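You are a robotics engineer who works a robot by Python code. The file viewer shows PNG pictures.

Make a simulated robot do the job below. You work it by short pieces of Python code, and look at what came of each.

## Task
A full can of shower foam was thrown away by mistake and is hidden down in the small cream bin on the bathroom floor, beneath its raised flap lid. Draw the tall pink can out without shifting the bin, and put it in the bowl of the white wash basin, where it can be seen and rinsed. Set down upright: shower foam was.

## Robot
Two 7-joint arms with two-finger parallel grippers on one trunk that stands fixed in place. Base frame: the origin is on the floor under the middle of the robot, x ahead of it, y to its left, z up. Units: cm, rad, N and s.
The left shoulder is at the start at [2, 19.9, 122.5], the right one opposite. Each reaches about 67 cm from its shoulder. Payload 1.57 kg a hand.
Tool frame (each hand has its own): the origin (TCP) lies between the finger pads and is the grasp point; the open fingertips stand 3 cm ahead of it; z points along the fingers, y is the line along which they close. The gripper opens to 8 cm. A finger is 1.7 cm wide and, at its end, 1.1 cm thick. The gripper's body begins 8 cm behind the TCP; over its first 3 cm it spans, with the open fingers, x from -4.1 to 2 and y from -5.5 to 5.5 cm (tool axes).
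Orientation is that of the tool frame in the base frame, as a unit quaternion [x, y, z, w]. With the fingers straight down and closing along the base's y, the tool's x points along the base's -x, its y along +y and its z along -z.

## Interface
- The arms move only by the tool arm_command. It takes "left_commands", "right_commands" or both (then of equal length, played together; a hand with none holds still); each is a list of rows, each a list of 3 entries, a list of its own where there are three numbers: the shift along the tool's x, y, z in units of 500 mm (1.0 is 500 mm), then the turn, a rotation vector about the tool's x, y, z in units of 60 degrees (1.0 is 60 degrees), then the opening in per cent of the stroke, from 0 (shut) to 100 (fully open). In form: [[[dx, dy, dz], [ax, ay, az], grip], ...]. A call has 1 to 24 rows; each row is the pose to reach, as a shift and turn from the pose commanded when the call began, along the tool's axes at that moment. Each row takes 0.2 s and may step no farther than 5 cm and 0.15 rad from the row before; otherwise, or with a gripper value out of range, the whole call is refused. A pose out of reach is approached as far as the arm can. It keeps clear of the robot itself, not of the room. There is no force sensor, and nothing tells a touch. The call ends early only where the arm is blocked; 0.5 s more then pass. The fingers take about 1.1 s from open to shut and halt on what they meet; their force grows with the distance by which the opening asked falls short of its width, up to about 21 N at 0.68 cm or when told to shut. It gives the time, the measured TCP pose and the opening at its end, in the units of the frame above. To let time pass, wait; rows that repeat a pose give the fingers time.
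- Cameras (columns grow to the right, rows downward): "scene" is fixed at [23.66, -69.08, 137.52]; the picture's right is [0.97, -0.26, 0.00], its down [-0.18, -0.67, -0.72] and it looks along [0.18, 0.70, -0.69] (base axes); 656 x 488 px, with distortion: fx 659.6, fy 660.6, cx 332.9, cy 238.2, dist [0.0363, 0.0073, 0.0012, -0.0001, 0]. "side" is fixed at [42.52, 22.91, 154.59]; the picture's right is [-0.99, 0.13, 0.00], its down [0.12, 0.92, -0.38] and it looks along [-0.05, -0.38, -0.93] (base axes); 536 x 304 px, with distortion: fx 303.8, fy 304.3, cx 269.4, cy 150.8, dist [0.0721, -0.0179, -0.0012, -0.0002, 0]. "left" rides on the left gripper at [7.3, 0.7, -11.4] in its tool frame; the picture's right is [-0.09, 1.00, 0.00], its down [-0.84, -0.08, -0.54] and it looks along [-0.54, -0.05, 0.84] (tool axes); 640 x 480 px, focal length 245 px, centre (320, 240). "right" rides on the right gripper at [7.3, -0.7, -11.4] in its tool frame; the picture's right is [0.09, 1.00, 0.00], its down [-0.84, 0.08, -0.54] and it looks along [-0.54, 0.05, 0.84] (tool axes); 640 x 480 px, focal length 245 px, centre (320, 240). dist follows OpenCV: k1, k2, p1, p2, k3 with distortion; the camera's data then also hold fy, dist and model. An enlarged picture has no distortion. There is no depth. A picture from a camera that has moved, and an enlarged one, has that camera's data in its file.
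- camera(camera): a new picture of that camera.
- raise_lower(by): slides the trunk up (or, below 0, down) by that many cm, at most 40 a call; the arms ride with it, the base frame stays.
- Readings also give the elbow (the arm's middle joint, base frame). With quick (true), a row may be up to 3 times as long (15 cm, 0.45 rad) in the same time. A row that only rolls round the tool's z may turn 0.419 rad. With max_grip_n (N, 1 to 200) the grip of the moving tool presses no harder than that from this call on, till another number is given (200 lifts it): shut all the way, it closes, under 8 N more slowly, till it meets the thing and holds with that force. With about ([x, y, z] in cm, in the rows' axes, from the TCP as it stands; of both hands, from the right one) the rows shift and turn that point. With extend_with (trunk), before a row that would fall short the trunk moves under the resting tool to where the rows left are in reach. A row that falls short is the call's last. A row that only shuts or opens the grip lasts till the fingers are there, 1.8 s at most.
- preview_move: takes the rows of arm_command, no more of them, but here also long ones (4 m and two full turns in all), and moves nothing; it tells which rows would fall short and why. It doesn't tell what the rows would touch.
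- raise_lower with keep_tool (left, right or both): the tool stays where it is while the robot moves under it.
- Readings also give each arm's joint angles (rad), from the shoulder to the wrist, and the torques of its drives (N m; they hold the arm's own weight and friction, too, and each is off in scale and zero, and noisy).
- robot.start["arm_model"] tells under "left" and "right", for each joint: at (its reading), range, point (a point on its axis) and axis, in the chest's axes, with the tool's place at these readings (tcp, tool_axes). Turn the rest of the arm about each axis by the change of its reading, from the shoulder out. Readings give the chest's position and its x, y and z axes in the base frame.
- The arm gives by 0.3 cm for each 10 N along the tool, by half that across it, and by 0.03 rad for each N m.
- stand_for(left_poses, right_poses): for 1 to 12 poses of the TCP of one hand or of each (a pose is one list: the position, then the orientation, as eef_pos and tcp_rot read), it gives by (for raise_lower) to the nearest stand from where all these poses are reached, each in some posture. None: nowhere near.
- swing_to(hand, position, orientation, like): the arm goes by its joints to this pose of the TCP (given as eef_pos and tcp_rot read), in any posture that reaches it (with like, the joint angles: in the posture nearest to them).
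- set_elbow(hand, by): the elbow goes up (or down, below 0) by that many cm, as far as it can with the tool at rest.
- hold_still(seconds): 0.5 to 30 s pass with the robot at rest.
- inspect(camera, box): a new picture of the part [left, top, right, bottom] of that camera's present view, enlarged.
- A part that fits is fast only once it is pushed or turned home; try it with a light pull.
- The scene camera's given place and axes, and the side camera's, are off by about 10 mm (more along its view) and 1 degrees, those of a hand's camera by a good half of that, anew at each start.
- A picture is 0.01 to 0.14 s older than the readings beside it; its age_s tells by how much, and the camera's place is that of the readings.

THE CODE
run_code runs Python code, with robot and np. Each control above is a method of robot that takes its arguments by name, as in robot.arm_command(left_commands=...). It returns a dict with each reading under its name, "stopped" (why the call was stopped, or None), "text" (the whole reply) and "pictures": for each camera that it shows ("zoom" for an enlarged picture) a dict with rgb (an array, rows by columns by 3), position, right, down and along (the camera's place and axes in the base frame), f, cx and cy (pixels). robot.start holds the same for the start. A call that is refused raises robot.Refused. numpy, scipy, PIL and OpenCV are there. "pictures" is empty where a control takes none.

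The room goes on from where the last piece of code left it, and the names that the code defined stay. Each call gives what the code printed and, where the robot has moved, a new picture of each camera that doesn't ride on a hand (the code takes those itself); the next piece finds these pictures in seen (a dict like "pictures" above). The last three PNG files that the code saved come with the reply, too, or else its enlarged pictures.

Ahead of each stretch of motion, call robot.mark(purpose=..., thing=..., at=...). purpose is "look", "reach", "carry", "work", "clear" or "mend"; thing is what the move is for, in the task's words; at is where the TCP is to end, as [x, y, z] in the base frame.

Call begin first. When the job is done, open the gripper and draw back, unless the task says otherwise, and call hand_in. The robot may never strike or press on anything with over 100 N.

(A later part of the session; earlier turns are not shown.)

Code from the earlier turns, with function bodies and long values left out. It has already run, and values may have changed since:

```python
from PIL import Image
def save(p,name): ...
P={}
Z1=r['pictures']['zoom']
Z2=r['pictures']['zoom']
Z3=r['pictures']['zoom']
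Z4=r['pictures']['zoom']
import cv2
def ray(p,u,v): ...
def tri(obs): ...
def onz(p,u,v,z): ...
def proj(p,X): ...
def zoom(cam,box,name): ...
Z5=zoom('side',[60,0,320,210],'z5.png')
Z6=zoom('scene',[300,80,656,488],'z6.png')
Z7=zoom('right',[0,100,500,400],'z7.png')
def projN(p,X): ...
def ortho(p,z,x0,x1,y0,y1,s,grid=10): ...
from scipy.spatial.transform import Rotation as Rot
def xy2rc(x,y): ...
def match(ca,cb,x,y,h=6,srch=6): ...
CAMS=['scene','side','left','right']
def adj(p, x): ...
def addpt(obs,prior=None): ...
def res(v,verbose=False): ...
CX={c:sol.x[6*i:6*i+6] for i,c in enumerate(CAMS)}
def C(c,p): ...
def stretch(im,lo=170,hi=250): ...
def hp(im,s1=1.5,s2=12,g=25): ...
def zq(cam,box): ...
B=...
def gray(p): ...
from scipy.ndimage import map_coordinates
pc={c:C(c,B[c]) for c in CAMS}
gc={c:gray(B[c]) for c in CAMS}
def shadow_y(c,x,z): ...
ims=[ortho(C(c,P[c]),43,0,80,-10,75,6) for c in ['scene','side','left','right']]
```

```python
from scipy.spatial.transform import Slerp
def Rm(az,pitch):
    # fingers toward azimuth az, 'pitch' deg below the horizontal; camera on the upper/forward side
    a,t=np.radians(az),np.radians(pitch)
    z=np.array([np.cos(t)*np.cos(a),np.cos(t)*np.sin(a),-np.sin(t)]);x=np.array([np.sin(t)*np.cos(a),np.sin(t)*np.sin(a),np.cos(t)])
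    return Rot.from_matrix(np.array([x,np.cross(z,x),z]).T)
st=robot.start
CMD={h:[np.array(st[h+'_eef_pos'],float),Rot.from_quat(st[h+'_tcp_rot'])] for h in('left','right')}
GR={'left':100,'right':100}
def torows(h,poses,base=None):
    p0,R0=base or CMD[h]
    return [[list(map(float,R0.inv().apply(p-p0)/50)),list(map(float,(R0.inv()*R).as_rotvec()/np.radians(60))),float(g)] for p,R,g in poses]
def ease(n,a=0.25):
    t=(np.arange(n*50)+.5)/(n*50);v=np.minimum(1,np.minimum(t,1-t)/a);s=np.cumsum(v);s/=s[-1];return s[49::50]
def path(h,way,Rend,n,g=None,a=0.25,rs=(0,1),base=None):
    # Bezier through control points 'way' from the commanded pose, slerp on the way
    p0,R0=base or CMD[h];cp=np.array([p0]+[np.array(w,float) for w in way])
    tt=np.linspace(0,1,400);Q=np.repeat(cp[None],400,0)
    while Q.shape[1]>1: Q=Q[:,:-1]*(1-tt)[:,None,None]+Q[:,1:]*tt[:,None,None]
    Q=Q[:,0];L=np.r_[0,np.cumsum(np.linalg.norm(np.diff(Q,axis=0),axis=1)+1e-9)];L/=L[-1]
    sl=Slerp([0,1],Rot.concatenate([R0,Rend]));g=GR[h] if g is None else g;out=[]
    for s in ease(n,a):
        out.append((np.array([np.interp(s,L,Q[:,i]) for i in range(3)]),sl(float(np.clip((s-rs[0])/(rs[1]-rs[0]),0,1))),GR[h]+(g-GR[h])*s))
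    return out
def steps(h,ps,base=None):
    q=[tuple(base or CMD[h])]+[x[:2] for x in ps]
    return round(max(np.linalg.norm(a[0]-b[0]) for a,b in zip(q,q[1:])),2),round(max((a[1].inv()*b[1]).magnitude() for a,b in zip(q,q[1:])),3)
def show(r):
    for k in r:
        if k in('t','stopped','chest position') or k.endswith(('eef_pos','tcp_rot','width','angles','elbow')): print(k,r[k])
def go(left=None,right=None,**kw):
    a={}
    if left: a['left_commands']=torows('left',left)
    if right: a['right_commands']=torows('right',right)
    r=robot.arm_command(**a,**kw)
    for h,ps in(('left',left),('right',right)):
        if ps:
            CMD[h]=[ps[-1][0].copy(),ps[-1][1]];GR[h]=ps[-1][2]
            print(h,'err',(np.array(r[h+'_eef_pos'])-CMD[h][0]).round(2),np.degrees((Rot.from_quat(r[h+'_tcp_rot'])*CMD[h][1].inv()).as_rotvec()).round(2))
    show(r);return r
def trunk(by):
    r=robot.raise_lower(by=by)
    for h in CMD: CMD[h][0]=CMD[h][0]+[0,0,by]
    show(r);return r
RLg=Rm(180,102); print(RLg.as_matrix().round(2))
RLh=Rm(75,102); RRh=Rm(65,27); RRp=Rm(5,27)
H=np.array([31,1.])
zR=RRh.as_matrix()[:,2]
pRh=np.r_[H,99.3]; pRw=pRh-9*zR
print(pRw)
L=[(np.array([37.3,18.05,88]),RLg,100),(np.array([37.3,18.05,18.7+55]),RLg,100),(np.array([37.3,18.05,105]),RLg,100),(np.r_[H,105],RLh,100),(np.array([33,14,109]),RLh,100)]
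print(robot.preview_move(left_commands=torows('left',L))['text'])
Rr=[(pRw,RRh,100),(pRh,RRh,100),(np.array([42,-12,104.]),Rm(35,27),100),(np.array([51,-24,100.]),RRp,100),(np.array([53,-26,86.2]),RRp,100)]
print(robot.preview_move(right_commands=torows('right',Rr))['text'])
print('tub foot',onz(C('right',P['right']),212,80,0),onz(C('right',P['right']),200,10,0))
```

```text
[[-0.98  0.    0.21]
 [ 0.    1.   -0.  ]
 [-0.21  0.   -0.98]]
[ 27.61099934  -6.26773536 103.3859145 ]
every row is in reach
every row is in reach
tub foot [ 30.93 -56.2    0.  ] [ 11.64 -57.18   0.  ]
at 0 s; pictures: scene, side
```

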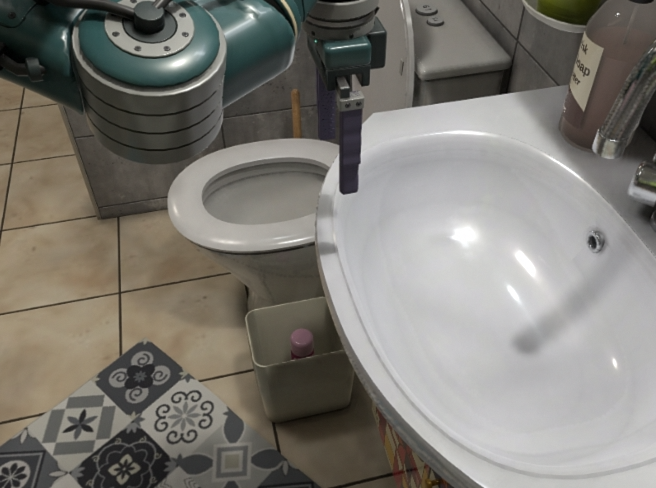

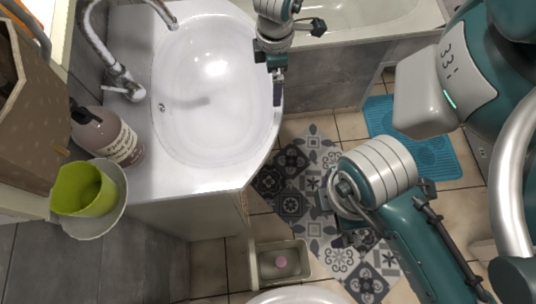

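```python
AM=st['arm_model']
def fk(h,q,chest):
    m=AM[h];R=np.eye(3);t=np.zeros(3);pp=[];ax=[]
    for i in range(7):
        a=np.array(m['axis'][i]);a=a/np.linalg.norm(a);p=np.array(m['point'][i])
        pp.append(R@p+t+chest);ax.append(R@a)
        Ri=Rot.from_rotvec(a*(q[i]-m['at'][i])).as_matrix();t=t+R@(p-Ri@p);R=R@Ri
    return R@np.array(m['tcp'])+t+chest,Rot.from_matrix(R@np.array(m['tool_axes']).T),np.array(pp),np.array(ax)
def ik(h,q,p,R,chest):
    q=np.array(q,float)
    for _ in range(30):
        x,Rc,pp,ax=fk(h,q,chest);e=np.r_[(p-x)/30,(R*Rc.inv()).as_rotvec()]
        J=np.vstack([np.cross(ax,x-pp).T/30,ax.T]);q+=J.T@np.linalg.solve(J@J.T+1e-4*np.eye(6),e)
    return q
def sim(h,q,legs,chest,base):
    for way,R in legs:
        for p,Rr_,g in path(h,way,R,20,base=base): q=ik(h,q,p,Rr_,chest)
        base=[p,Rr_];x,_,pp,_=fk(h,q,chest);print(h,x.round(1),q.round(2),'elbow',pp[3].round(1),'wrist',pp[5].round(1))
ch=np.array([0,0.1,122.5])
sim('left',AM['left']['at'],[([l[0]],l[1]) for l in L],ch,CMD['left'])
sim('right',AM['right']['at'],[([l[0]],l[1]) for l in Rr],ch,CMD['right'])
pl=path('left',[[37.3,18.05,88]],RLg,22); pr=path('right',[[33,-13,104],pRw],RRh,22,a=0.2)
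print(steps('left',pl),steps('right',pr))
print(robot.preview_move(left_commands=torows('left',pl),right_commands=torows('right',pr))['text'])
```

```text
left [37.3 18.1 88. ] [ 1.13  0.76 -1.54  1.72  1.02 -1.24  1.05] elbow [ 19.3  34.6 114.3] wrist [ 32.9  18.1 108.5]
left [37.3 18.1 73.7] [ 0.86  0.48 -1.62  1.1   0.91 -0.83  0.91] elbow [ 18.8  28.8 107.7] wrist [32.9 18.1 94.2]
left [ 37.3  18.1 105. ] [ 1.49  0.82 -1.34  1.89  1.39 -1.64  1.04] elbow [ 20.1  35.8 121.6] wrist [ 32.9  18.1 125.5]
left [ 31.   1. 105.] [ 1.49  0.36 -1.35  1.74  1.62 -1.59 -0.45] elbow [ 25.3  25.9 121.2] wrist [ 32.1   5.2 125.5]
left [ 33.  14. 109.] [ 1.53  0.77 -1.23  1.79  1.77 -1.73 -0.77] elbow [ 21.   34.8 122.7] wrist [ 34.1  18.2 129.5]
right [ 27.6  -6.3 103.4] [ 0.34  1.21 -0.76  2.46 -1.97  0.5  -0.13] elbow [  7.2 -41.6 113.6] wrist [ 19.7 -23.2 112.9]
right [31.   1.  99.3] [ 0.42  0.74 -0.89  2.21 -2.27  0.69 -0.07] elbow [ 11.2 -34.5 105.8] wrist [ 23.1 -16.  108.8]
right [ 42. -12. 104.] [ 0.41  0.86 -0.55  2.16 -2.41  0.81  0.29] elbow [ 10.6 -37.1 108.2] wrist [ 26.7 -22.7 113.5]
right [ 51. -24. 100.] [ 0.41  0.66 -0.42  1.75 -2.82  0.82  0.5 ] elbow [ 12.  -33.6 105.5] wrist [ 32.4 -25.6 109.5]
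right [ 53.  -26.   86.2] [ 0.46  0.48 -0.56  1.02 -2.85  0.2   0.4 ] elbow [ 13.8 -29.5 103.9] wrist [ 34.4 -27.6  95.7]
(np.float64(1.13), 0.013) (np.float64(0.86), 0.124)
every row is in reach
at 0 s; pictures: scene, side
```

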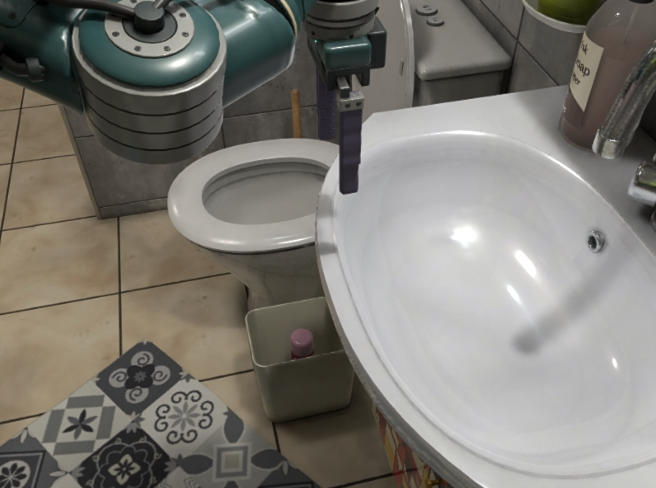

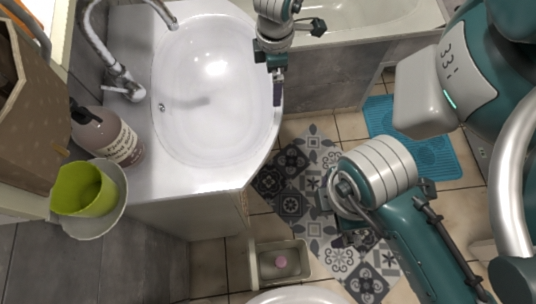

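```python
H=np.array([34,5.]);RRh=Rm(66,27);zR=RRh.as_matrix()[:,2];pRh=np.r_[H,98.3]; pRw=pRh-9*zR;print(pRw)
pl=path('left',[[37.3,18.05,88]],RLg,21); pr=path('right',[[34,-11,103],pRw],RRh,21,a=0.2)
print(steps('left',pl),steps('right',pr))
robot.mark(purpose='reach',thing='shower foam can',at=[37.3,18.05,18.7])
r=go(pl,pr)
for c in('left','right'): save(robot.camera(camera=c)['pictures'][c],c+'.png')
```

```text
[ 30.73835498  -2.32577467 102.3859145 ]
(np.float64(1.19), 0.013) (np.float64(0.97), 0.129)
left err [ 0.06  0.03 -0.01] [-0.22 -0.05 -0.14]
right err [ 0.04 -0.18 -0.02] [-0.03 -0.12  0.  ]
stopped None
t 4.8
left_eef_pos [37.36, 18.08, 87.99]
left_tcp_rot [0.001, 0.995, -0.002, 0.105]
left_grip_width 7.98
left_joint angles [1.1, 0.764, -1.506, 1.717, 1.009, -1.25, 1.03]
left_elbow [19.25, 34.51, 114.23]
right_eef_pos [30.78, -2.51, 102.37]
right_tcp_rot [0.715, 0.465, 0.439, -0.284]
right_grip_width 8.02
right_joint angles [0.433, 0.901, -0.784, 2.299, -2.049, 0.702, -0.145]
right_elbow [10.44, -37.5, 108.51]
chest position [-0.03, 0.1, 122.51]
at 5 s; pictures: scene, side, left.png, right.png
```

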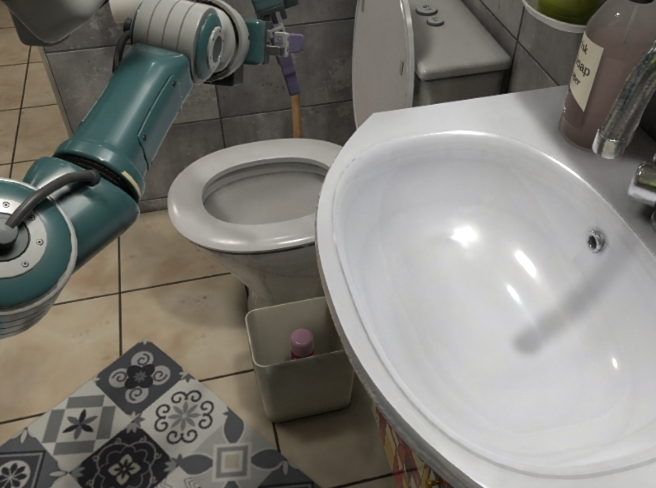

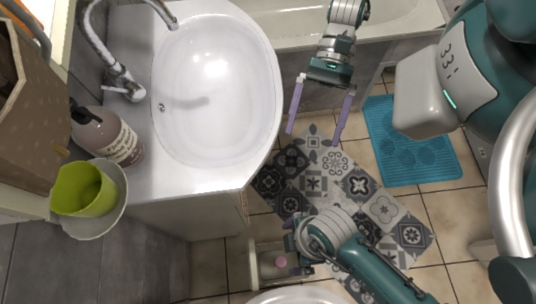

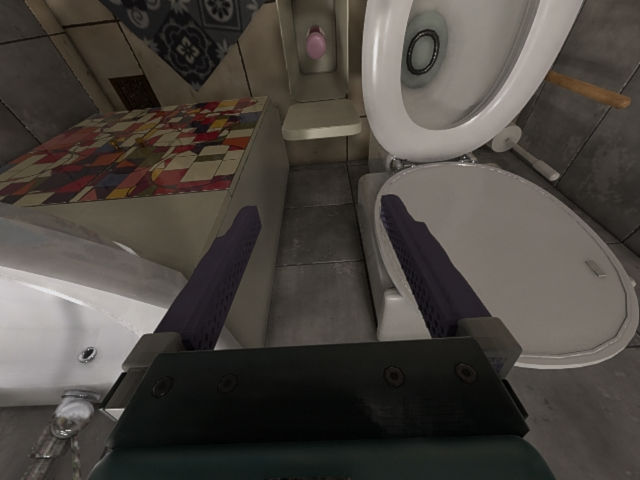

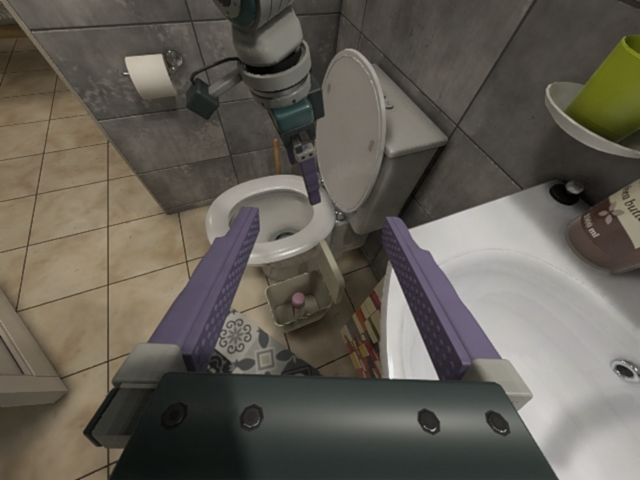

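```python
Zg=zoom('right',[170,0,350,210],'zg.png')
Pl1=robot.camera(camera='left')['pictures']['left']; Zl1=zq('left',[270,0,370,100])
Bs2=zq('scene',[330,130,656,450]);Bd2=zq('side',[140,20,290,170]);Br2=zq('right',[400,200,640,480])
r=trunk(-40)
Pl2=robot.camera(camera='left')['pictures']['left'];save(Pl2,'left.png')
Pr2=robot.camera(camera='right')['pictures']['right'];save(Pr2,'right.png')
```

```text
stopped None
t 10.2
left_eef_pos [37.39, 18.06, 48.08]
left_tcp_rot [0.0, 0.995, -0.002, 0.105]
left_grip_width 7.98
left_joint angles [1.127, 0.764, -1.541, 1.721, 1.023, -1.236, 1.042]
left_elbow [19.48, 34.75, 74.6]
right_eef_pos [30.66, -2.44, 62.49]
right_tcp_rot [0.714, 0.466, 0.438, -0.283]
right_grip_width 8.02
right_joint angles [0.433, 0.901, -0.78, 2.302, -2.049, 0.709, -0.145]
right_elbow [10.6, -37.41, 68.63]
chest position [-0.04, 0.09, 82.59]
at 10 s; pictures: scene, side, zg.png, left.png, right.png
```

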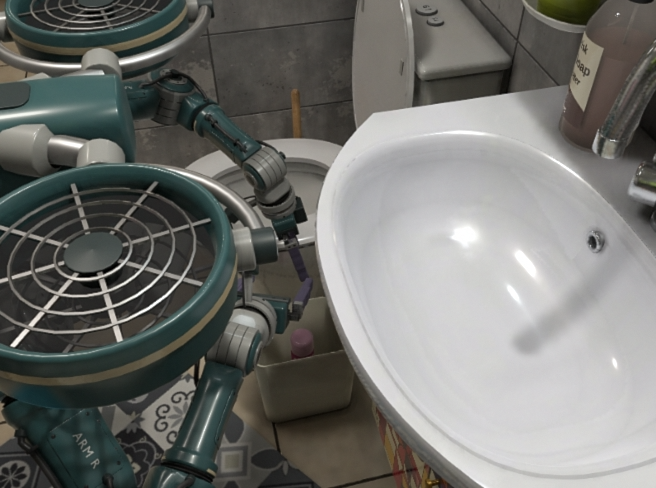

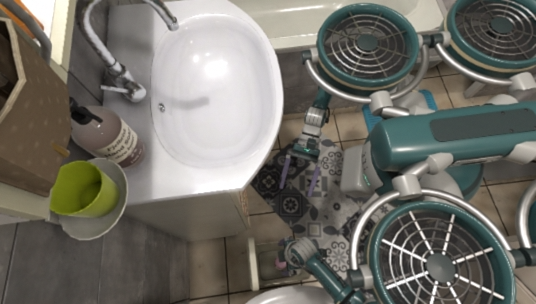

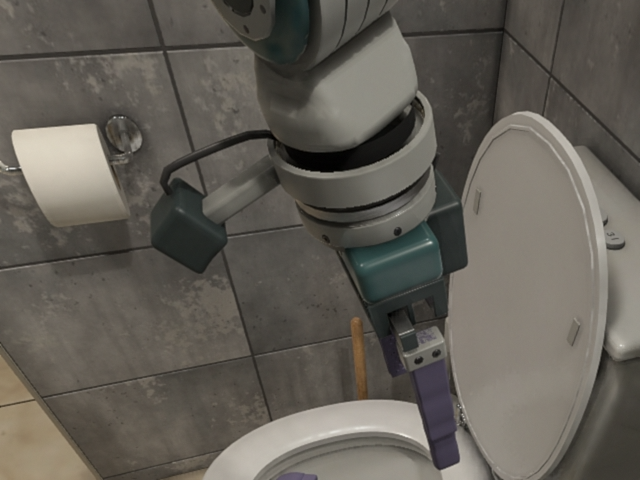

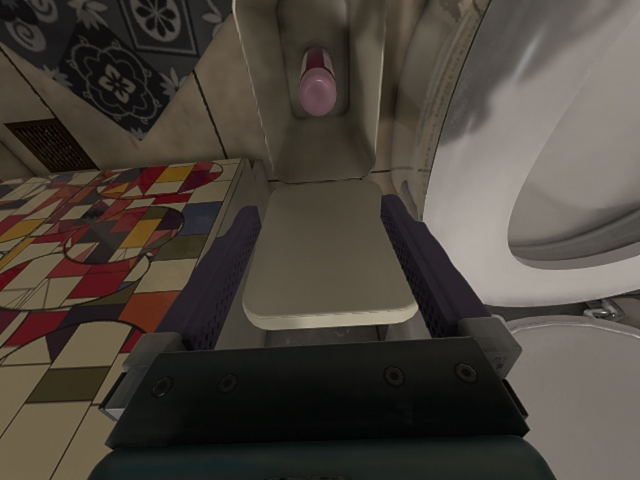

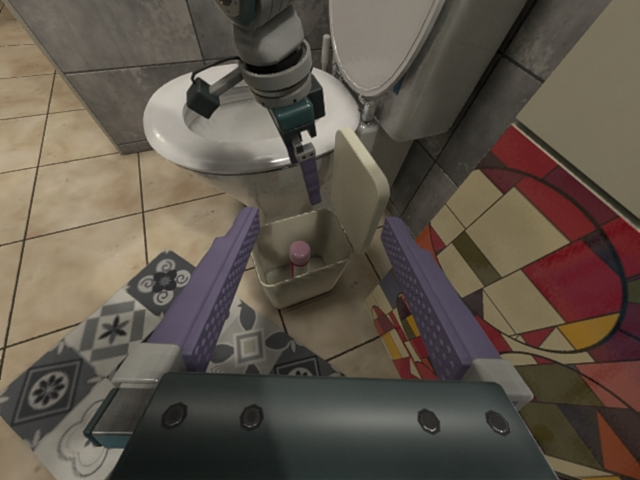

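```python
Za2=zoom('scene',[150,150,370,370],'za.png');Zb2=zoom('side',[270,0,440,130],'zb.png');Zl2=zoom('left',[270,30,370,130],'zl.png')
print('rotor hub',tri([(C('scene',seen['scene']),93,252),(C('side',seen['side']),368,42)]))
```

```text
rotor hub (array([ 13.02, -25.05,  96.58]), [0.04, 0.04])
at 10 s; pictures: za.png, zb.png, zl.png
```

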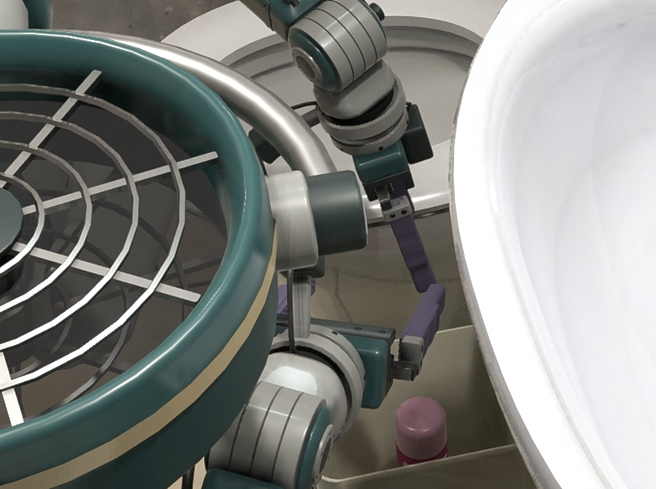

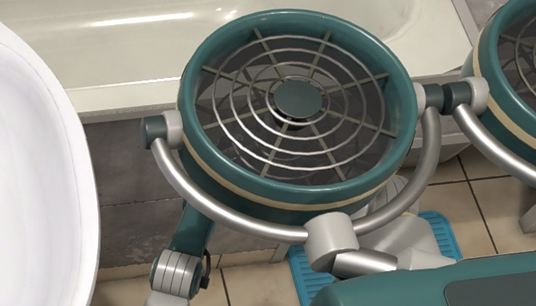

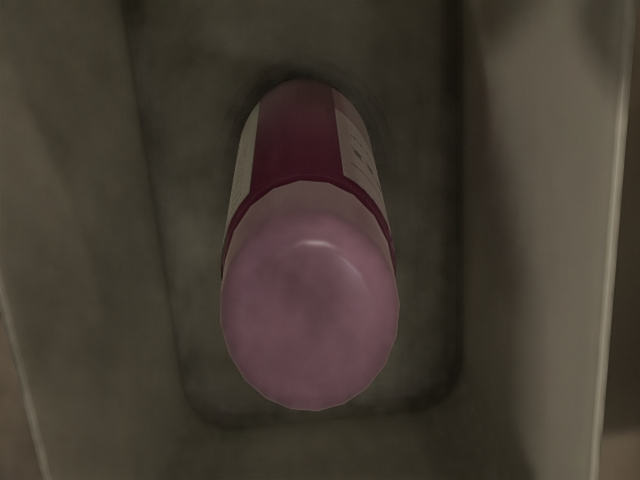

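```python
print('mount tip',tri([(C('scene',Za2),364,208),(C('side',Zb2),145,131)]))
Zr2=zoom('right',[250,200,350,300],'zr.png')
pl2=C('left',Zl2)
print('cap',tri([(pl2,310,318),(C('scene',Za2),420,414),(C('right',Z4),292,207)]))
for z in (21,21.7): print(onz(pl2,221,305,z),onz(pl2,399,305,z),onz(pl2,310,410,z))
def draw_cyl(p,cx,cy,z0,z1,rad,im=None,col=(0,255,0)):
    im=p['rgb'].copy() if im is None else im
    a=np.linspace(0,2*np.pi,40)
    for z in np.atleast_1d(z0).tolist()+[z1]:
        u,v=projN(p,np.stack([cx+rad*np.cos(a),cy+rad*np.sin(a),np.full_like(a,z)],-1))
        for uu,vv in zip(u,v): cv2.circle(im,(int(round(uu)),int(round(vv))),1,col,-1)
    return im
Image.fromarray(np.hstack([draw_cyl(pl2,37.3,18.05,[0.5,17.2],21.2,2.55),draw_cyl(C('right',Zr2),37.3,18.05,[0.5,17.2],21.2,2.55)])).save('o.png')
```

```text
mount tip (array([ 28.51, -25.22,  93.93]), [0.15, 0.15])
cap (array([37.3 , 17.96, 21.74]), [0.09, 0.11, 0.18])
[37.05 15.53 21.  ] [37.5  20.43 21.  ] [39.99 17.72 21.  ]
[36.88 15.59 21.7 ] [37.31 20.39 21.7 ] [39.76 17.74 21.7 ]
at 10 s; pictures: zr.png, o.png
```

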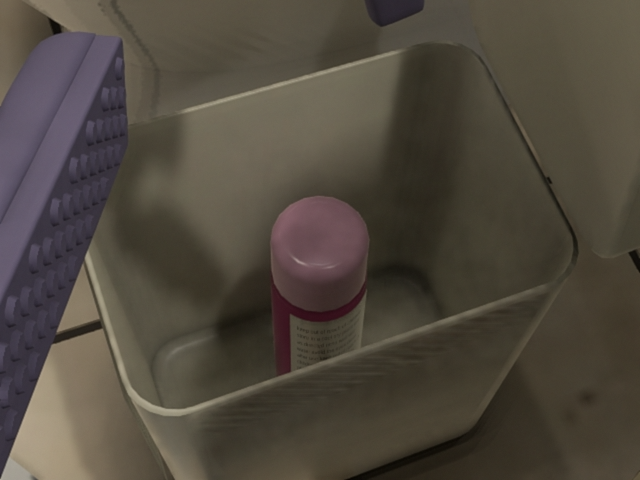

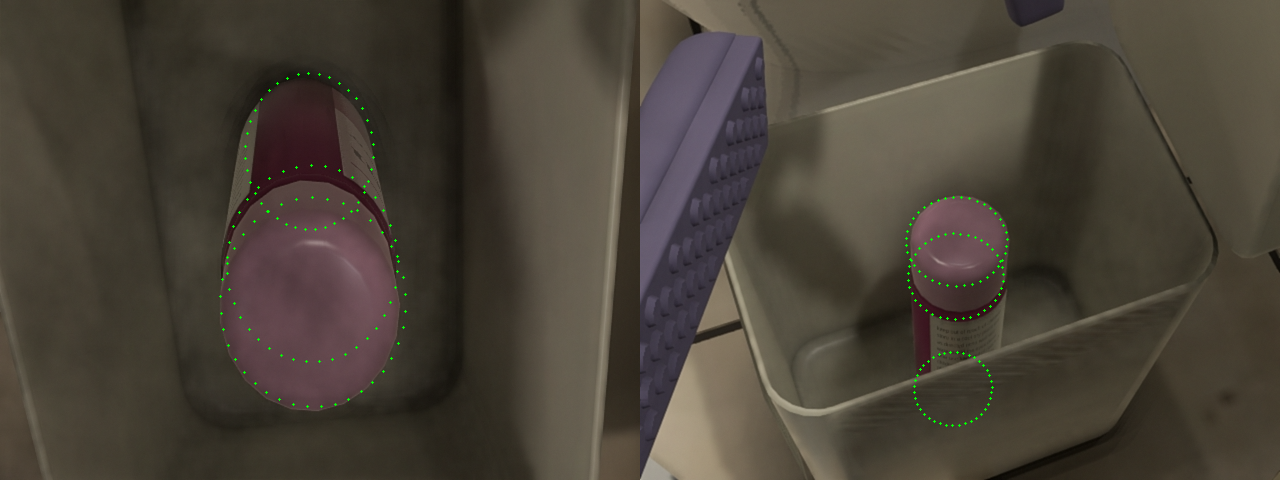

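```python
pL0=C('left',P['left']);pL2=C('left',Pl2)
ims=[ortho(pL0,z,10,60,15,45,8,5) for z in(40,42)]+[ortho(pL2,z,10,60,15,45,8,5) for z in(40,42)]+[ortho(C('right',Pr2),z,10,60,15,45,8,5) for z in(40,42)]
Image.fromarray(np.vstack([np.hstack(ims[0::2]),np.hstack(ims[1::2])])).save('o.png')
edge=np.array([[37,26.2],[33,26.5],[30,27.2],[27,28.3],[24,29.8],[21,32],[18,35],[16,38]]);edge=np.c_[edge,np.full(len(edge),42.)]
from scipy.interpolate import interp1d
E=interp1d(np.arange(len(edge)),edge,axis=0)(np.linspace(0,len(edge)-1,60))
for Zs in (67.5,69,70.5):
    q=np.array(r['left_joint angles']);ch=np.array([0,0.1,Zs]);b=[CMD['left'][0]+[0,0,Zs-82.5],RLg]
    for p,R_,g in path('left',[[37.35,17.95,18.8]],RLg,15,base=b): q=ik('left',q,p,R_,ch)
    x,_,pp,_=fk('left',q,ch);seg=pp[4]+np.linspace(0,1,11)[:,None]*(pp[5]-pp[4])
    print(Zs,q.round(2),pp[3].round(1),pp[4].round(1),np.linalg.norm(seg[:,None]-E[None],axis=2).min(1).round(1))
```

```text
67.5 [ 0.86  0.48 -1.62  1.1   0.91 -0.83  0.91] [18.9 28.7 52.8] [24.2 26.7 47.8] [6.4 5.8 5.4 5.2 5.1 5.3 5.8 6.4 7.1 7.9 8.9]
69 [ 0.83  0.43 -1.62  0.99  0.93 -0.78  0.87] [18.8 27.6 53.5] [24.1 26.  48.4] [7.2 6.6 6.1 5.8 5.7 5.7 6.1 6.6 7.2 8.  8.9]
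70.5 [ 0.8   0.37 -1.62  0.86  0.97 -0.72  0.8 ] [18.6 26.1 54.2] [23.9 25.1 48.9] [8.1 7.5 6.9 6.6 6.3 6.3 6.5 6.9 7.4 8.1 8.9]
at 10 s; pictures: o.png
```

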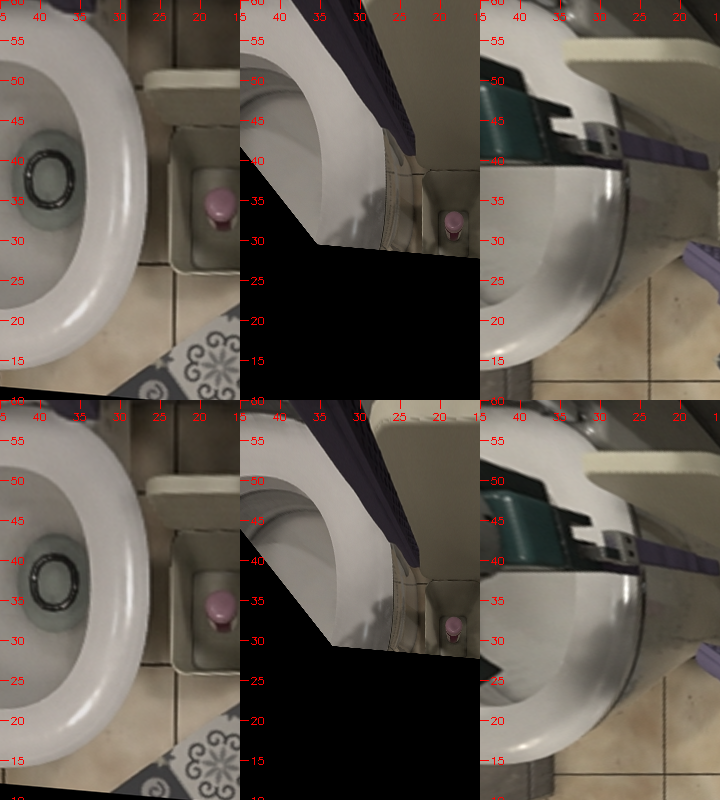

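```python
t=robot.preview_move(left_commands=torows('left',[(np.array([37.35,17.95,30.6]),RLg,100)]))['text'];print(t)
if 'every row' in t:
    r=trunk(-12)
    Pl3=robot.camera(camera='left')['pictures']['left'];Pr3=robot.camera(camera='right')['pictures']['right']
    Image.fromarray(draw_cyl(C('left',Pl3),37.35,17.95,[18],21.2,2.5)).save('left.png');save(Pr3,'right.png')
```

```text
every row is in reach
stopped None
t 12.3
left_eef_pos [37.42, 17.97, 36.16]
left_tcp_rot [0.0, 0.995, -0.002, 0.105]
left_grip_width 7.98
left_joint angles [1.122, 0.763, -1.534, 1.716, 1.021, -1.237, 1.037]
left_elbow [19.21, 34.43, 62.41]
right_eef_pos [30.8, -2.24, 50.41]
right_tcp_rot [0.715, 0.466, 0.438, -0.283]
right_grip_width 8.02
right_joint angles [0.433, 0.899, -0.785, 2.299, -2.053, 0.703, -0.145]
right_elbow [10.57, -37.44, 56.45]
chest position [-0.04, -0.01, 70.61]
at 12 s; pictures: scene, side, left.png, right.png
```

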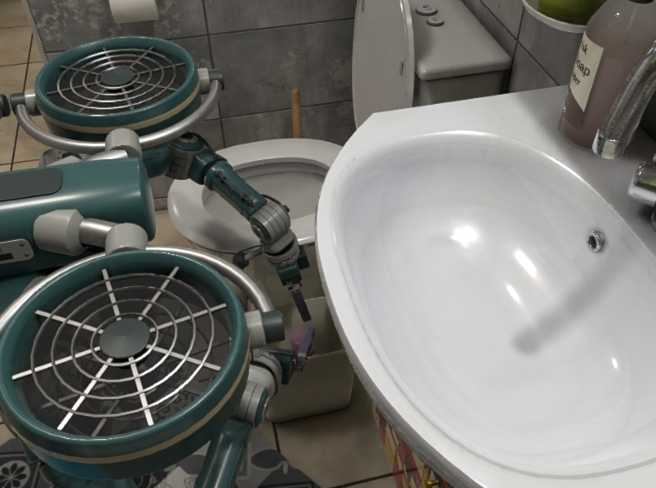

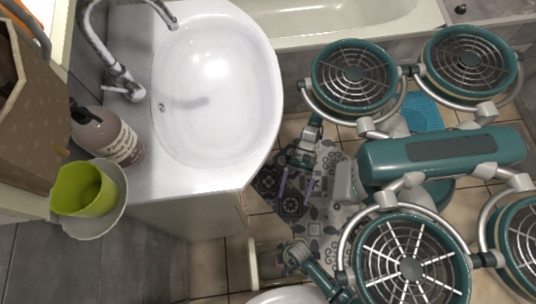

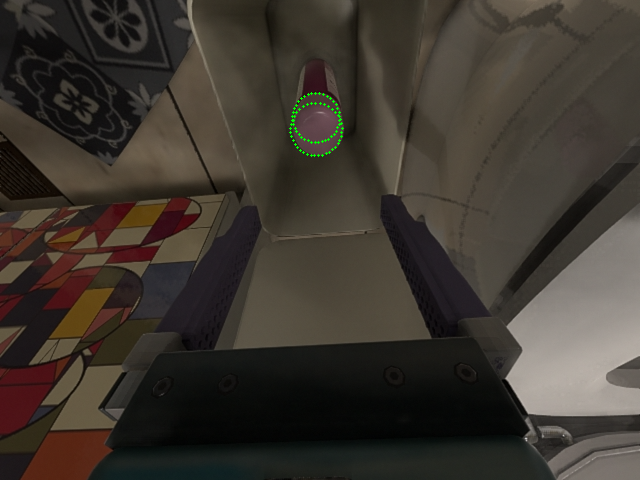

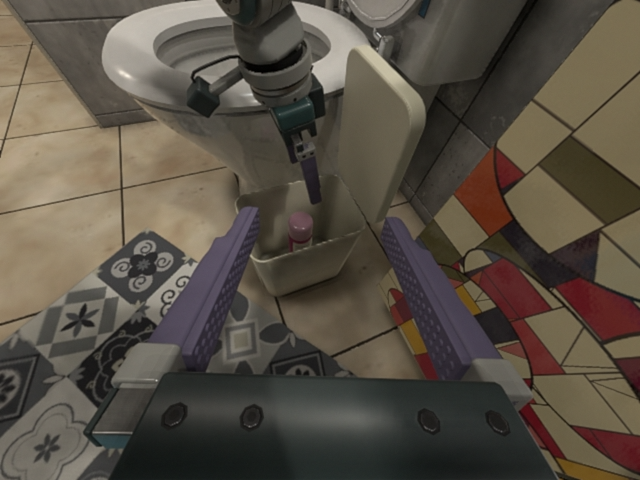

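```python
tgt=np.array([37.25,17.98,18.7])
pl=path('left',[tgt],RLg,12,g=90,a=0.35);print(steps('left',pl))
r=go(pl)
Pl4=robot.camera(camera='left')['pictures']['left'];save(Pl4,'left.png');Zr4=zoom('right',[220,130,400,310],'zr.png')
```

```text
(np.float64(2.22), 0.0)
left err [ 0.09 -0.01 -0.08] [-0.2   0.18 -0.25]
stopped None
t 15.3
left_eef_pos [37.34, 17.97, 18.62]
left_tcp_rot [0.002, 0.995, -0.002, 0.103]
left_grip_width 7.22
left_joint angles [0.778, 0.361, -1.566, 0.841, 0.953, -0.73, 0.757]
left_elbow [18.71, 25.69, 54.01]
right_eef_pos [30.81, -2.25, 50.41]
right_tcp_rot [0.714, 0.466, 0.438, -0.283]
right_grip_width 8.02
right_joint angles [0.435, 0.899, -0.785, 2.299, -2.051, 0.703, -0.147]
right_elbow [10.57, -37.44, 56.45]
chest position [-0.04, -0.02, 70.61]
at 15 s; pictures: scene, side, left.png, zr.png
```

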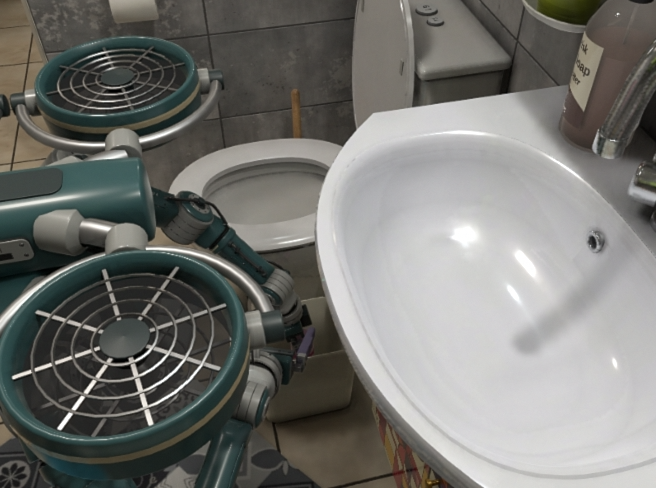

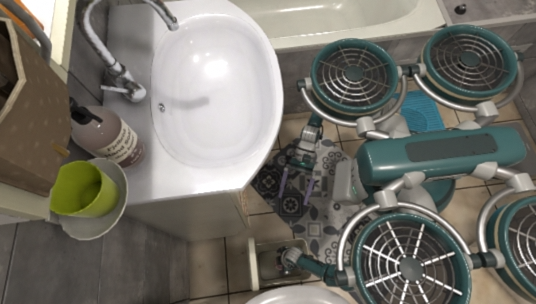

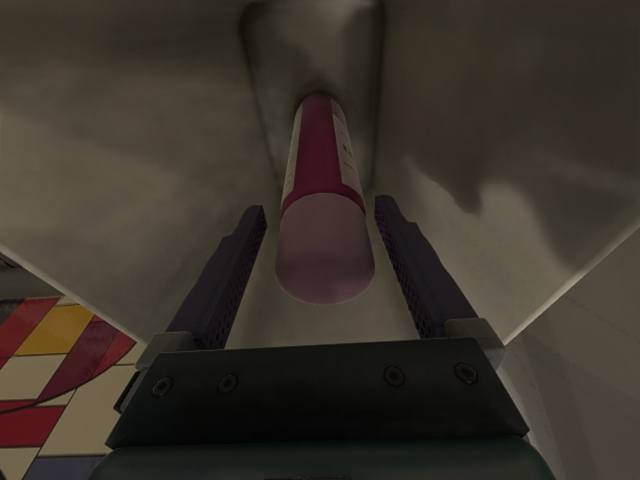

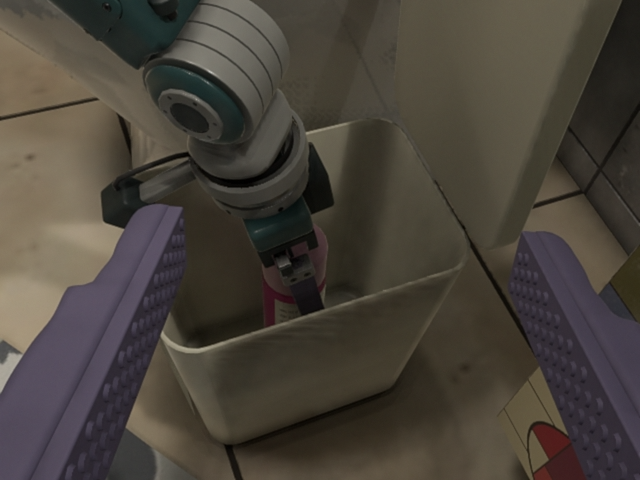

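```python
r=go([(CMD['left'][0],RLg,0)])
Pl5=robot.camera(camera='left')['pictures']['left']
Image.fromarray(draw_cyl(C('left',Pl5),37.35,17.95,[0.5,18],21.4,2.5)).save('left.png')
```

```text
left err [ 0.09  0.01 -0.06] [-0.1   0.18 -0.13]
stopped None
t 16.5
left_eef_pos [37.34, 17.99, 18.64]
left_tcp_rot [0.001, 0.995, -0.001, 0.103]
left_grip_width 5.02
left_joint angles [0.778, 0.361, -1.566, 0.841, 0.951, -0.731, 0.759]
left_elbow [18.71, 25.69, 54.01]
right_eef_pos [30.8, -2.25, 50.41]
right_tcp_rot [0.714, 0.466, 0.438, -0.283]
right_grip_width 8.02
right_joint angles [0.435, 0.899, -0.785, 2.299, -2.051, 0.703, -0.147]
right_elbow [10.57, -37.44, 56.45]
chest position [-0.05, -0.01, 70.61]
at 17 s; pictures: scene, side, left.png
```

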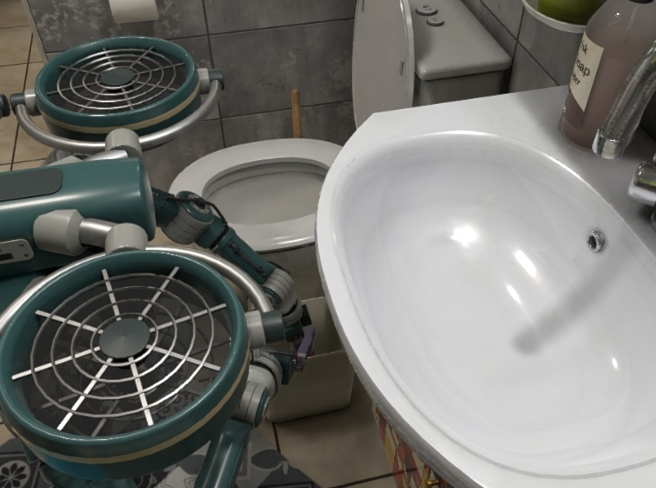

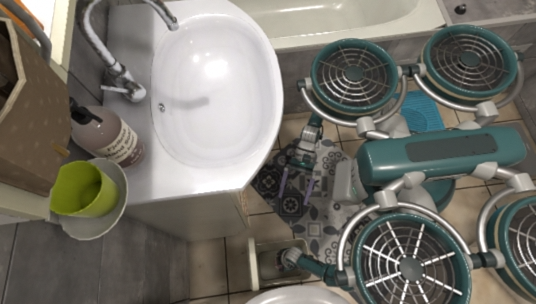

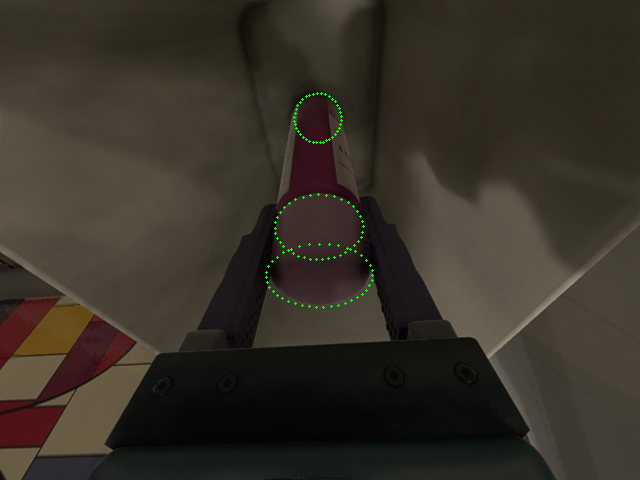

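```python
robot.mark(purpose='carry',thing='shower foam can',at=[34,5,104])
pl=path('left',[[37.25,17.98,52]],RLg,16,a=0.3);print(steps('left',pl))
r=go(pl)
Pl6=robot.camera(camera='left')['pictures']['left'];save(Pl6,'left.png');Pr6=robot.camera(camera='right')['pictures']['right'];save(Pr6,'right.png')
```

```text
(np.float64(2.97), 0.0)
left err [ 0.01 -0.04  0.08] [-0.1   0.18 -0.13]
stopped None
t 20.1
left_eef_pos [37.26, 17.94, 52.08]
left_tcp_rot [0.001, 0.995, -0.001, 0.103]
left_grip_width 5.02
left_joint angles [1.447, 0.826, -1.333, 1.895, 1.36, -1.63, 1.035]
left_elbow [20.2, 35.78, 68.93]
right_eef_pos [30.8, -2.26, 50.41]
right_tcp_rot [0.714, 0.466, 0.438, -0.283]
right_grip_width 8.02
right_joint angles [0.433, 0.899, -0.787, 2.297, -2.051, 0.7, -0.148]
right_elbow [10.59, -37.64, 56.62]
chest position [-0.04, -0.06, 70.65]
at 20 s; pictures: scene, side, left.png, right.png
```

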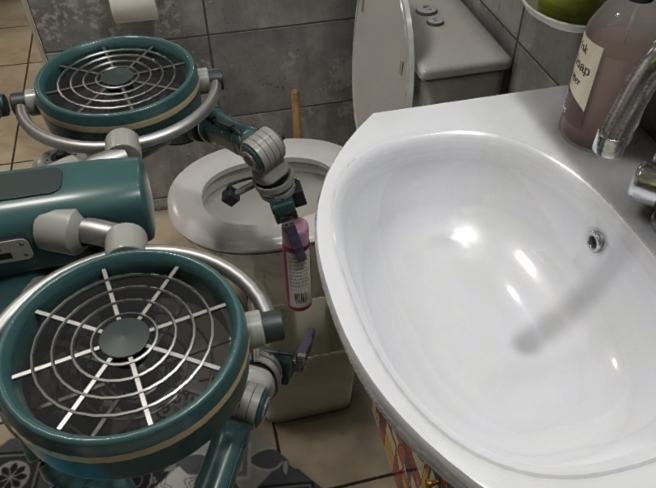

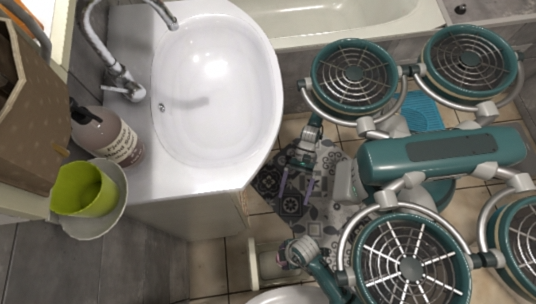

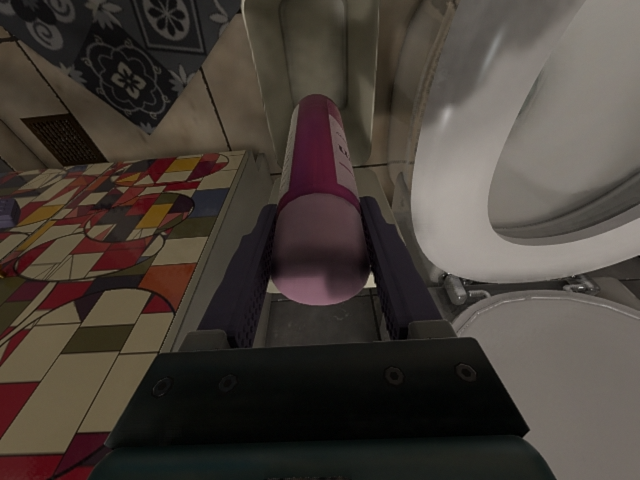

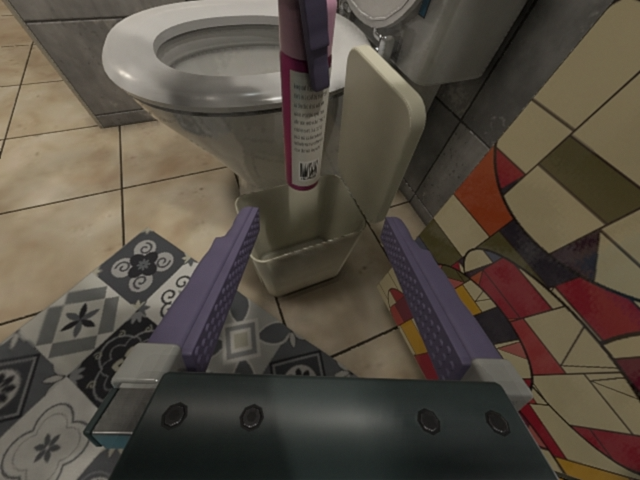

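```python
Zr5=zoom('right',[220,0,400,210],'zr.png');Zs5=zoom('scene',[240,190,350,320],'zs.png')
Image.fromarray(np.hstack([draw_cyl(C('right',Zr5),37.28,17.93,[33.9,51.4],54.8,2.55),cv2.resize(draw_cyl(C('scene',Zs5),37.28,17.93,[33.9,51.4],54.8,2.55),(644,480))])).save('o.png')
for Zs in(116.6,119.6,122.6):
  for az in(-10,15):
    d=Zs-70.6;print(Zs,az)
    sim('right',r['right_joint angles'],[([np.r_[H,46.3+d]],RRh),([[44,-12,103]],Rm((66+az)/2,27)),([[52,-25,99]],Rm(az,27)),([[53,-26,86.2]],Rm(az,27))],np.array([0,0,Zs]),[CMD['right'][0]+[0,0,d],RRh])
```

```text
116.6 -10
right [34.   5.  92.3] [ 0.5   0.53 -0.93  1.99 -2.26  0.73 -0.16] elbow [ 13.8 -30.1  98.3] wrist [ 26.4 -12.1 101.8]
right [ 44. -12. 103.] [ 0.55  0.71 -0.49  2.19 -2.5   1.11  0.4 ] elbow [ 13.9 -34.6 101.7] wrist [ 27.5 -20.8 112.5]
right [ 52. -25.  99.] [ 0.56  0.53 -0.44  1.81 -3.08  1.19  0.7 ] elbow [ 15.3 -31.1 100. ] wrist [ 33.6 -21.7 108.5]
right [ 53.  -26.   86.2] [ 0.42  0.42 -0.46  1.38 -3.33  0.7   0.85] elbow [ 13.2 -28.7  97.2] wrist [ 34.6 -22.7  95.7]
116.6 15
right [34.   5.  92.3] [ 0.5   0.53 -0.93  1.99 -2.26  0.73 -0.16] elbow [ 13.8 -30.1  98.3] wrist [ 26.4 -12.1 101.8]
right [ 44. -12. 103.] [ 0.64  0.87 -0.55  2.05 -2.1   0.89  0.1 ] elbow [ 13.6 -37.2 104.6] wrist [ 29.8 -24.1 112.5]
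right [ 52. -25.  99.] [ 0.59  0.83 -0.47  1.69 -2.37  0.77  0.23] elbow [ 13.4 -36.8 103.7] wrist [ 33.9 -29.8 108.5]
right [ 53.  -26.   86.2] [ 0.53  0.7  -0.66  1.24 -2.22  0.31 -0.07] elbow [ 13.6 -34.  100.9] wrist [ 34.9 -30.8  95.7]
119.6 -10
right [34.   5.  95.3] [ 0.5   0.53 -0.93  1.99 -2.26  0.73 -0.16] elbow [ 13.8 -30.1 101.3] wrist [ 26.4 -12.1 104.8]
right [ 44. -12. 103.] [ 0.45  0.7  -0.49  2.15 -2.56  1.02  0.36] elbow [ 12.4 -34.4 103.5] wrist [ 27.5 -20.8 112.5]
right [ 52. -25.  99.] [ 0.48  0.47 -0.39  1.75 -3.15  1.09  0.67] elbow [ 14.2 -29.9 101.4] wrist [ 33.6 -21.7 108.5]
right [ 53.  -26.   86.2] [ 0.39  0.34 -0.4   1.24 -3.42  0.57  0.84] elbow [ 13.  -26.9  99.4] wrist [ 34.6 -22.7  95.7]
119.6 15
right [34.   5.  95.3] [ 0.5   0.53 -0.93  1.99 -2.26  0.73 -0.16] elbow [ 13.8 -30.1 101.3] wrist [ 26.4 -12.1 104.8]
right [ 44. -12. 103.] [ 0.56  0.86 -0.58  2.02 -2.14  0.8   0.07] elbow [ 12.7 -37.1 106.6] wrist [ 29.8 -24.1 112.5]
right [ 52. -25.  99.] [ 0.53  0.8  -0.48  1.64 -2.4   0.69  0.19] elbow [ 12.8 -36.2 105.6] wrist [ 33.9 -29.8 108.5]
right [ 53.  -26.   86.2] [ 0.59  0.68 -0.83  1.08 -2.02  0.16 -0.21] elbow [ 14.5 -33.4 104.1] wrist [ 34.9 -30.8  95.7]
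122.6 -10
right [34.   5.  98.3] [ 0.5   0.53 -0.93  1.99 -2.26  0.73 -0.16] elbow [ 13.8 -30.1 104.3] wrist [ 26.4 -12.1 107.8]
right [ 44. -12. 103.] [ 0.37  0.68 -0.5   2.1  -2.61  0.92  0.33] elbow [ 11.1 -34.  105.3] wrist [ 27.5 -20.8 112.5]
right [ 52. -25.  99.] [ 0.41  0.41 -0.34  1.68 -3.21  0.98  0.64] elbow [ 13.1 -28.5 103.1] wrist [ 33.6 -21.7 108.5]
right [ 53.  -26.   86.2] [ 0.39  0.24 -0.29  1.06 -3.54  0.42  0.83] elbow [ 13.3 -24.8 101.9] wrist [ 34.6 -22.7  95.7]
122.6 15
right [34.   5.  98.3] [ 0.5   0.53 -0.93  1.99 -2.26  0.73 -0.16] elbow [ 13.8 -30.1 104.3] wrist [ 26.4 -12.1 107.8]
right [ 44. -12. 103.] [ 0.5   0.85 -0.61  1.97 -2.17  0.71  0.02] elbow [ 11.9 -36.9 108.7] wrist [ 29.8 -24.1 112.5]
right [ 52. -25.  99.] [ 0.48  0.76 -0.49  1.57 -2.41  0.6   0.15] elbow [ 12.4 -35.5 107.5] wrist [ 33.9 -29.8 108.5]
right [ 53.  -26.   86.2] [ 0.87  0.67 -1.53  0.88 -1.78 -0.18  0.02] elbow [ 17.6 -32.7 109.5] wrist [ 34.9 -30.8  95.7]
at 20 s; pictures: zr.png, zs.png, o.png
```

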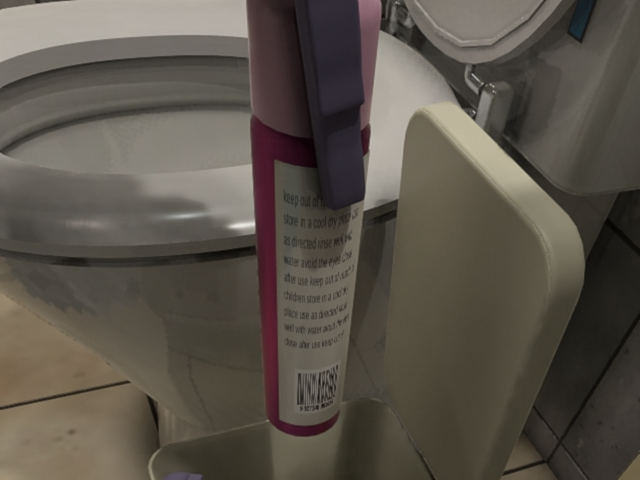

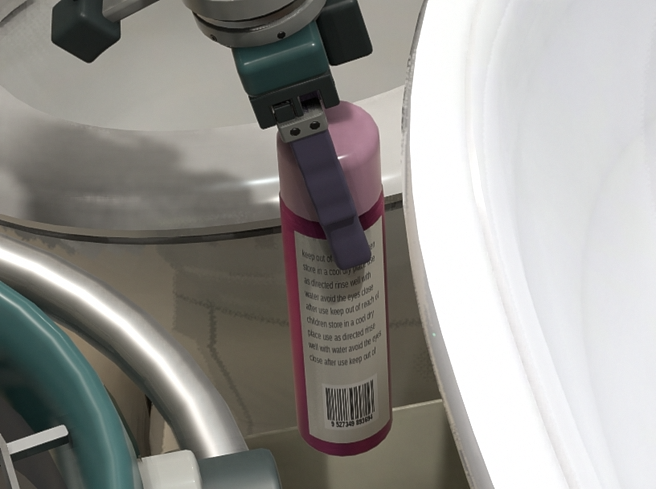

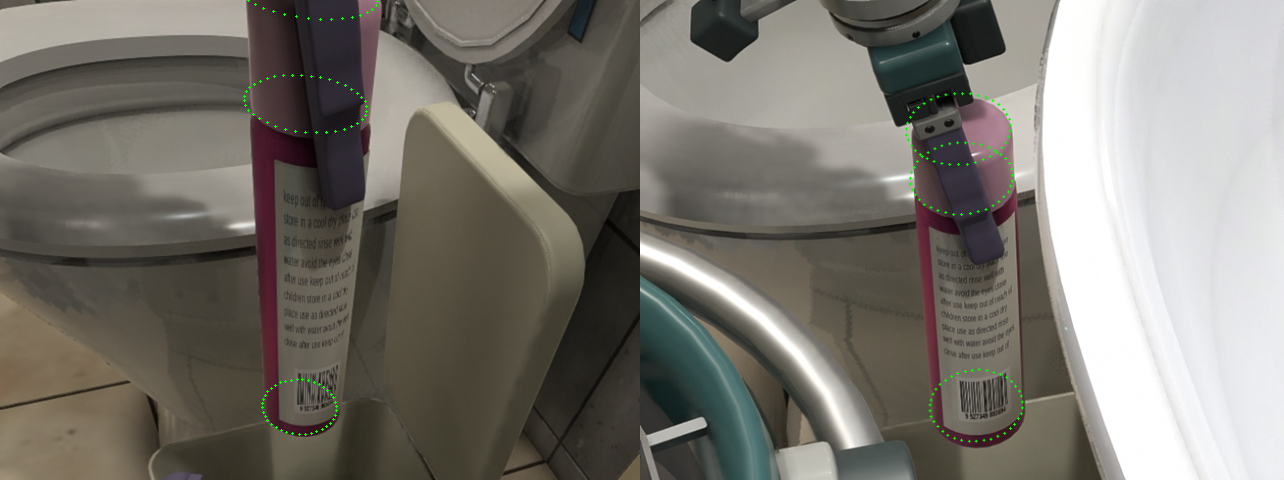

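```python
pg=C('right',Zg);T0=np.array([37.36,18.08,87.99])
def ony(p,u,v,y):
    o,d=ray(p,u,v);return o+d*(y-o[1])/d[1]
for nm,uv,y in [('cam',(203,273),17.5),('cam',(226,237),18.8),('cam',(152,240),17.5),('cam',(175,178),20),('bump',(467,265),17),('bump',(461,203),17),('ring',(436,140),18),('ring',(436,190),18)]:
    print(nm,RLg.inv().apply(ony(pg,*uv,y)-T0).round(1))
def box(x,y,z,n=7): return np.array(np.meshgrid(np.linspace(*x,n),np.linspace(*y,n),np.linspace(*z,n))).reshape(3,-1).T
body=np.vstack([box((-4.1,2),(-5.5,5.5),(-11,-8)),box((-4.3,4.3),(-4.3,4.3),(-25,-11),9)])
fing=np.vstack([box((-1,1),(2.5,5.2),(-8,3),9),box((-1,1),(-5.2,-2.5),(-8,3),9)])
a_=np.array([-0.54,0.05,0.84]);r_=np.array([.09,1,0]);d_=np.array([-.84,.08,-.54])
cam=np.array([7.3,-.7,-11.4])+box((-1.6,1.6),(-1.6,1.6),(-3.2,0.2))@np.array([r_,d_,a_])
from scipy.spatial import cKDTree
for dz in(5.7,6.1):
  for azl in (66,75,90):
    Lp=Rm(azl,102).apply(np.vstack([body,fing]))+[0,0,dz]
    T=cKDTree(Lp);print(dz,azl,[round(T.query(RRh.apply(x))[0].min(),1) for x in(cam,body,fing)])
r=trunk(40)
```

```text
cam [  8.3  -0.6 -11.6]
cam [  6.7   0.7 -12. ]
cam [  9.4  -0.6 -13.7]
cam [  7.6   1.9 -14.3]
bump [-4.1 -1.1 -7.5]
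bump [ -4.1  -1.1 -10.8]
ring [ -3.6  -0.1 -13.3]
ring [ -3.2  -0.1 -11.2]
5.7 66 [np.float64(3.6), np.float64(5.0), np.float64(1.0)]
5.7 75 [np.float64(3.4), np.float64(4.3), np.float64(0.7)]
5.7 90 [np.float64(2.6), np.float64(3.2), np.float64(0.2)]
6.1 66 [np.float64(3.8), np.float64(5.0), np.float64(1.4)]
6.1 75 [np.float64(3.6), np.float64(4.2), np.float64(0.9)]
6.1 90 [np.float64(2.7), np.float64(3.0), np.float64(0.6)]
stopped None
t 25.6
left_eef_pos [37.33, 18.11, 91.93]
left_tcp_rot [0.001, 0.995, -0.001, 0.103]
left_grip_width 5.02
left_joint angles [1.468, 0.829, -1.36, 1.894, 1.37, -1.616, 1.037]
left_elbow [19.93, 35.68, 108.87]
right_eef_pos [30.79, -2.48, 90.24]
right_tcp_rot [0.715, 0.466, 0.437, -0.283]
right_grip_width 8.02
right_joint angles [0.431, 0.901, -0.785, 2.297, -2.049, 0.702, -0.148]
right_elbow [10.43, -37.49, 96.65]
chest position [-0.01, 0.03, 110.43]
at 26 s; pictures: scene, side
```

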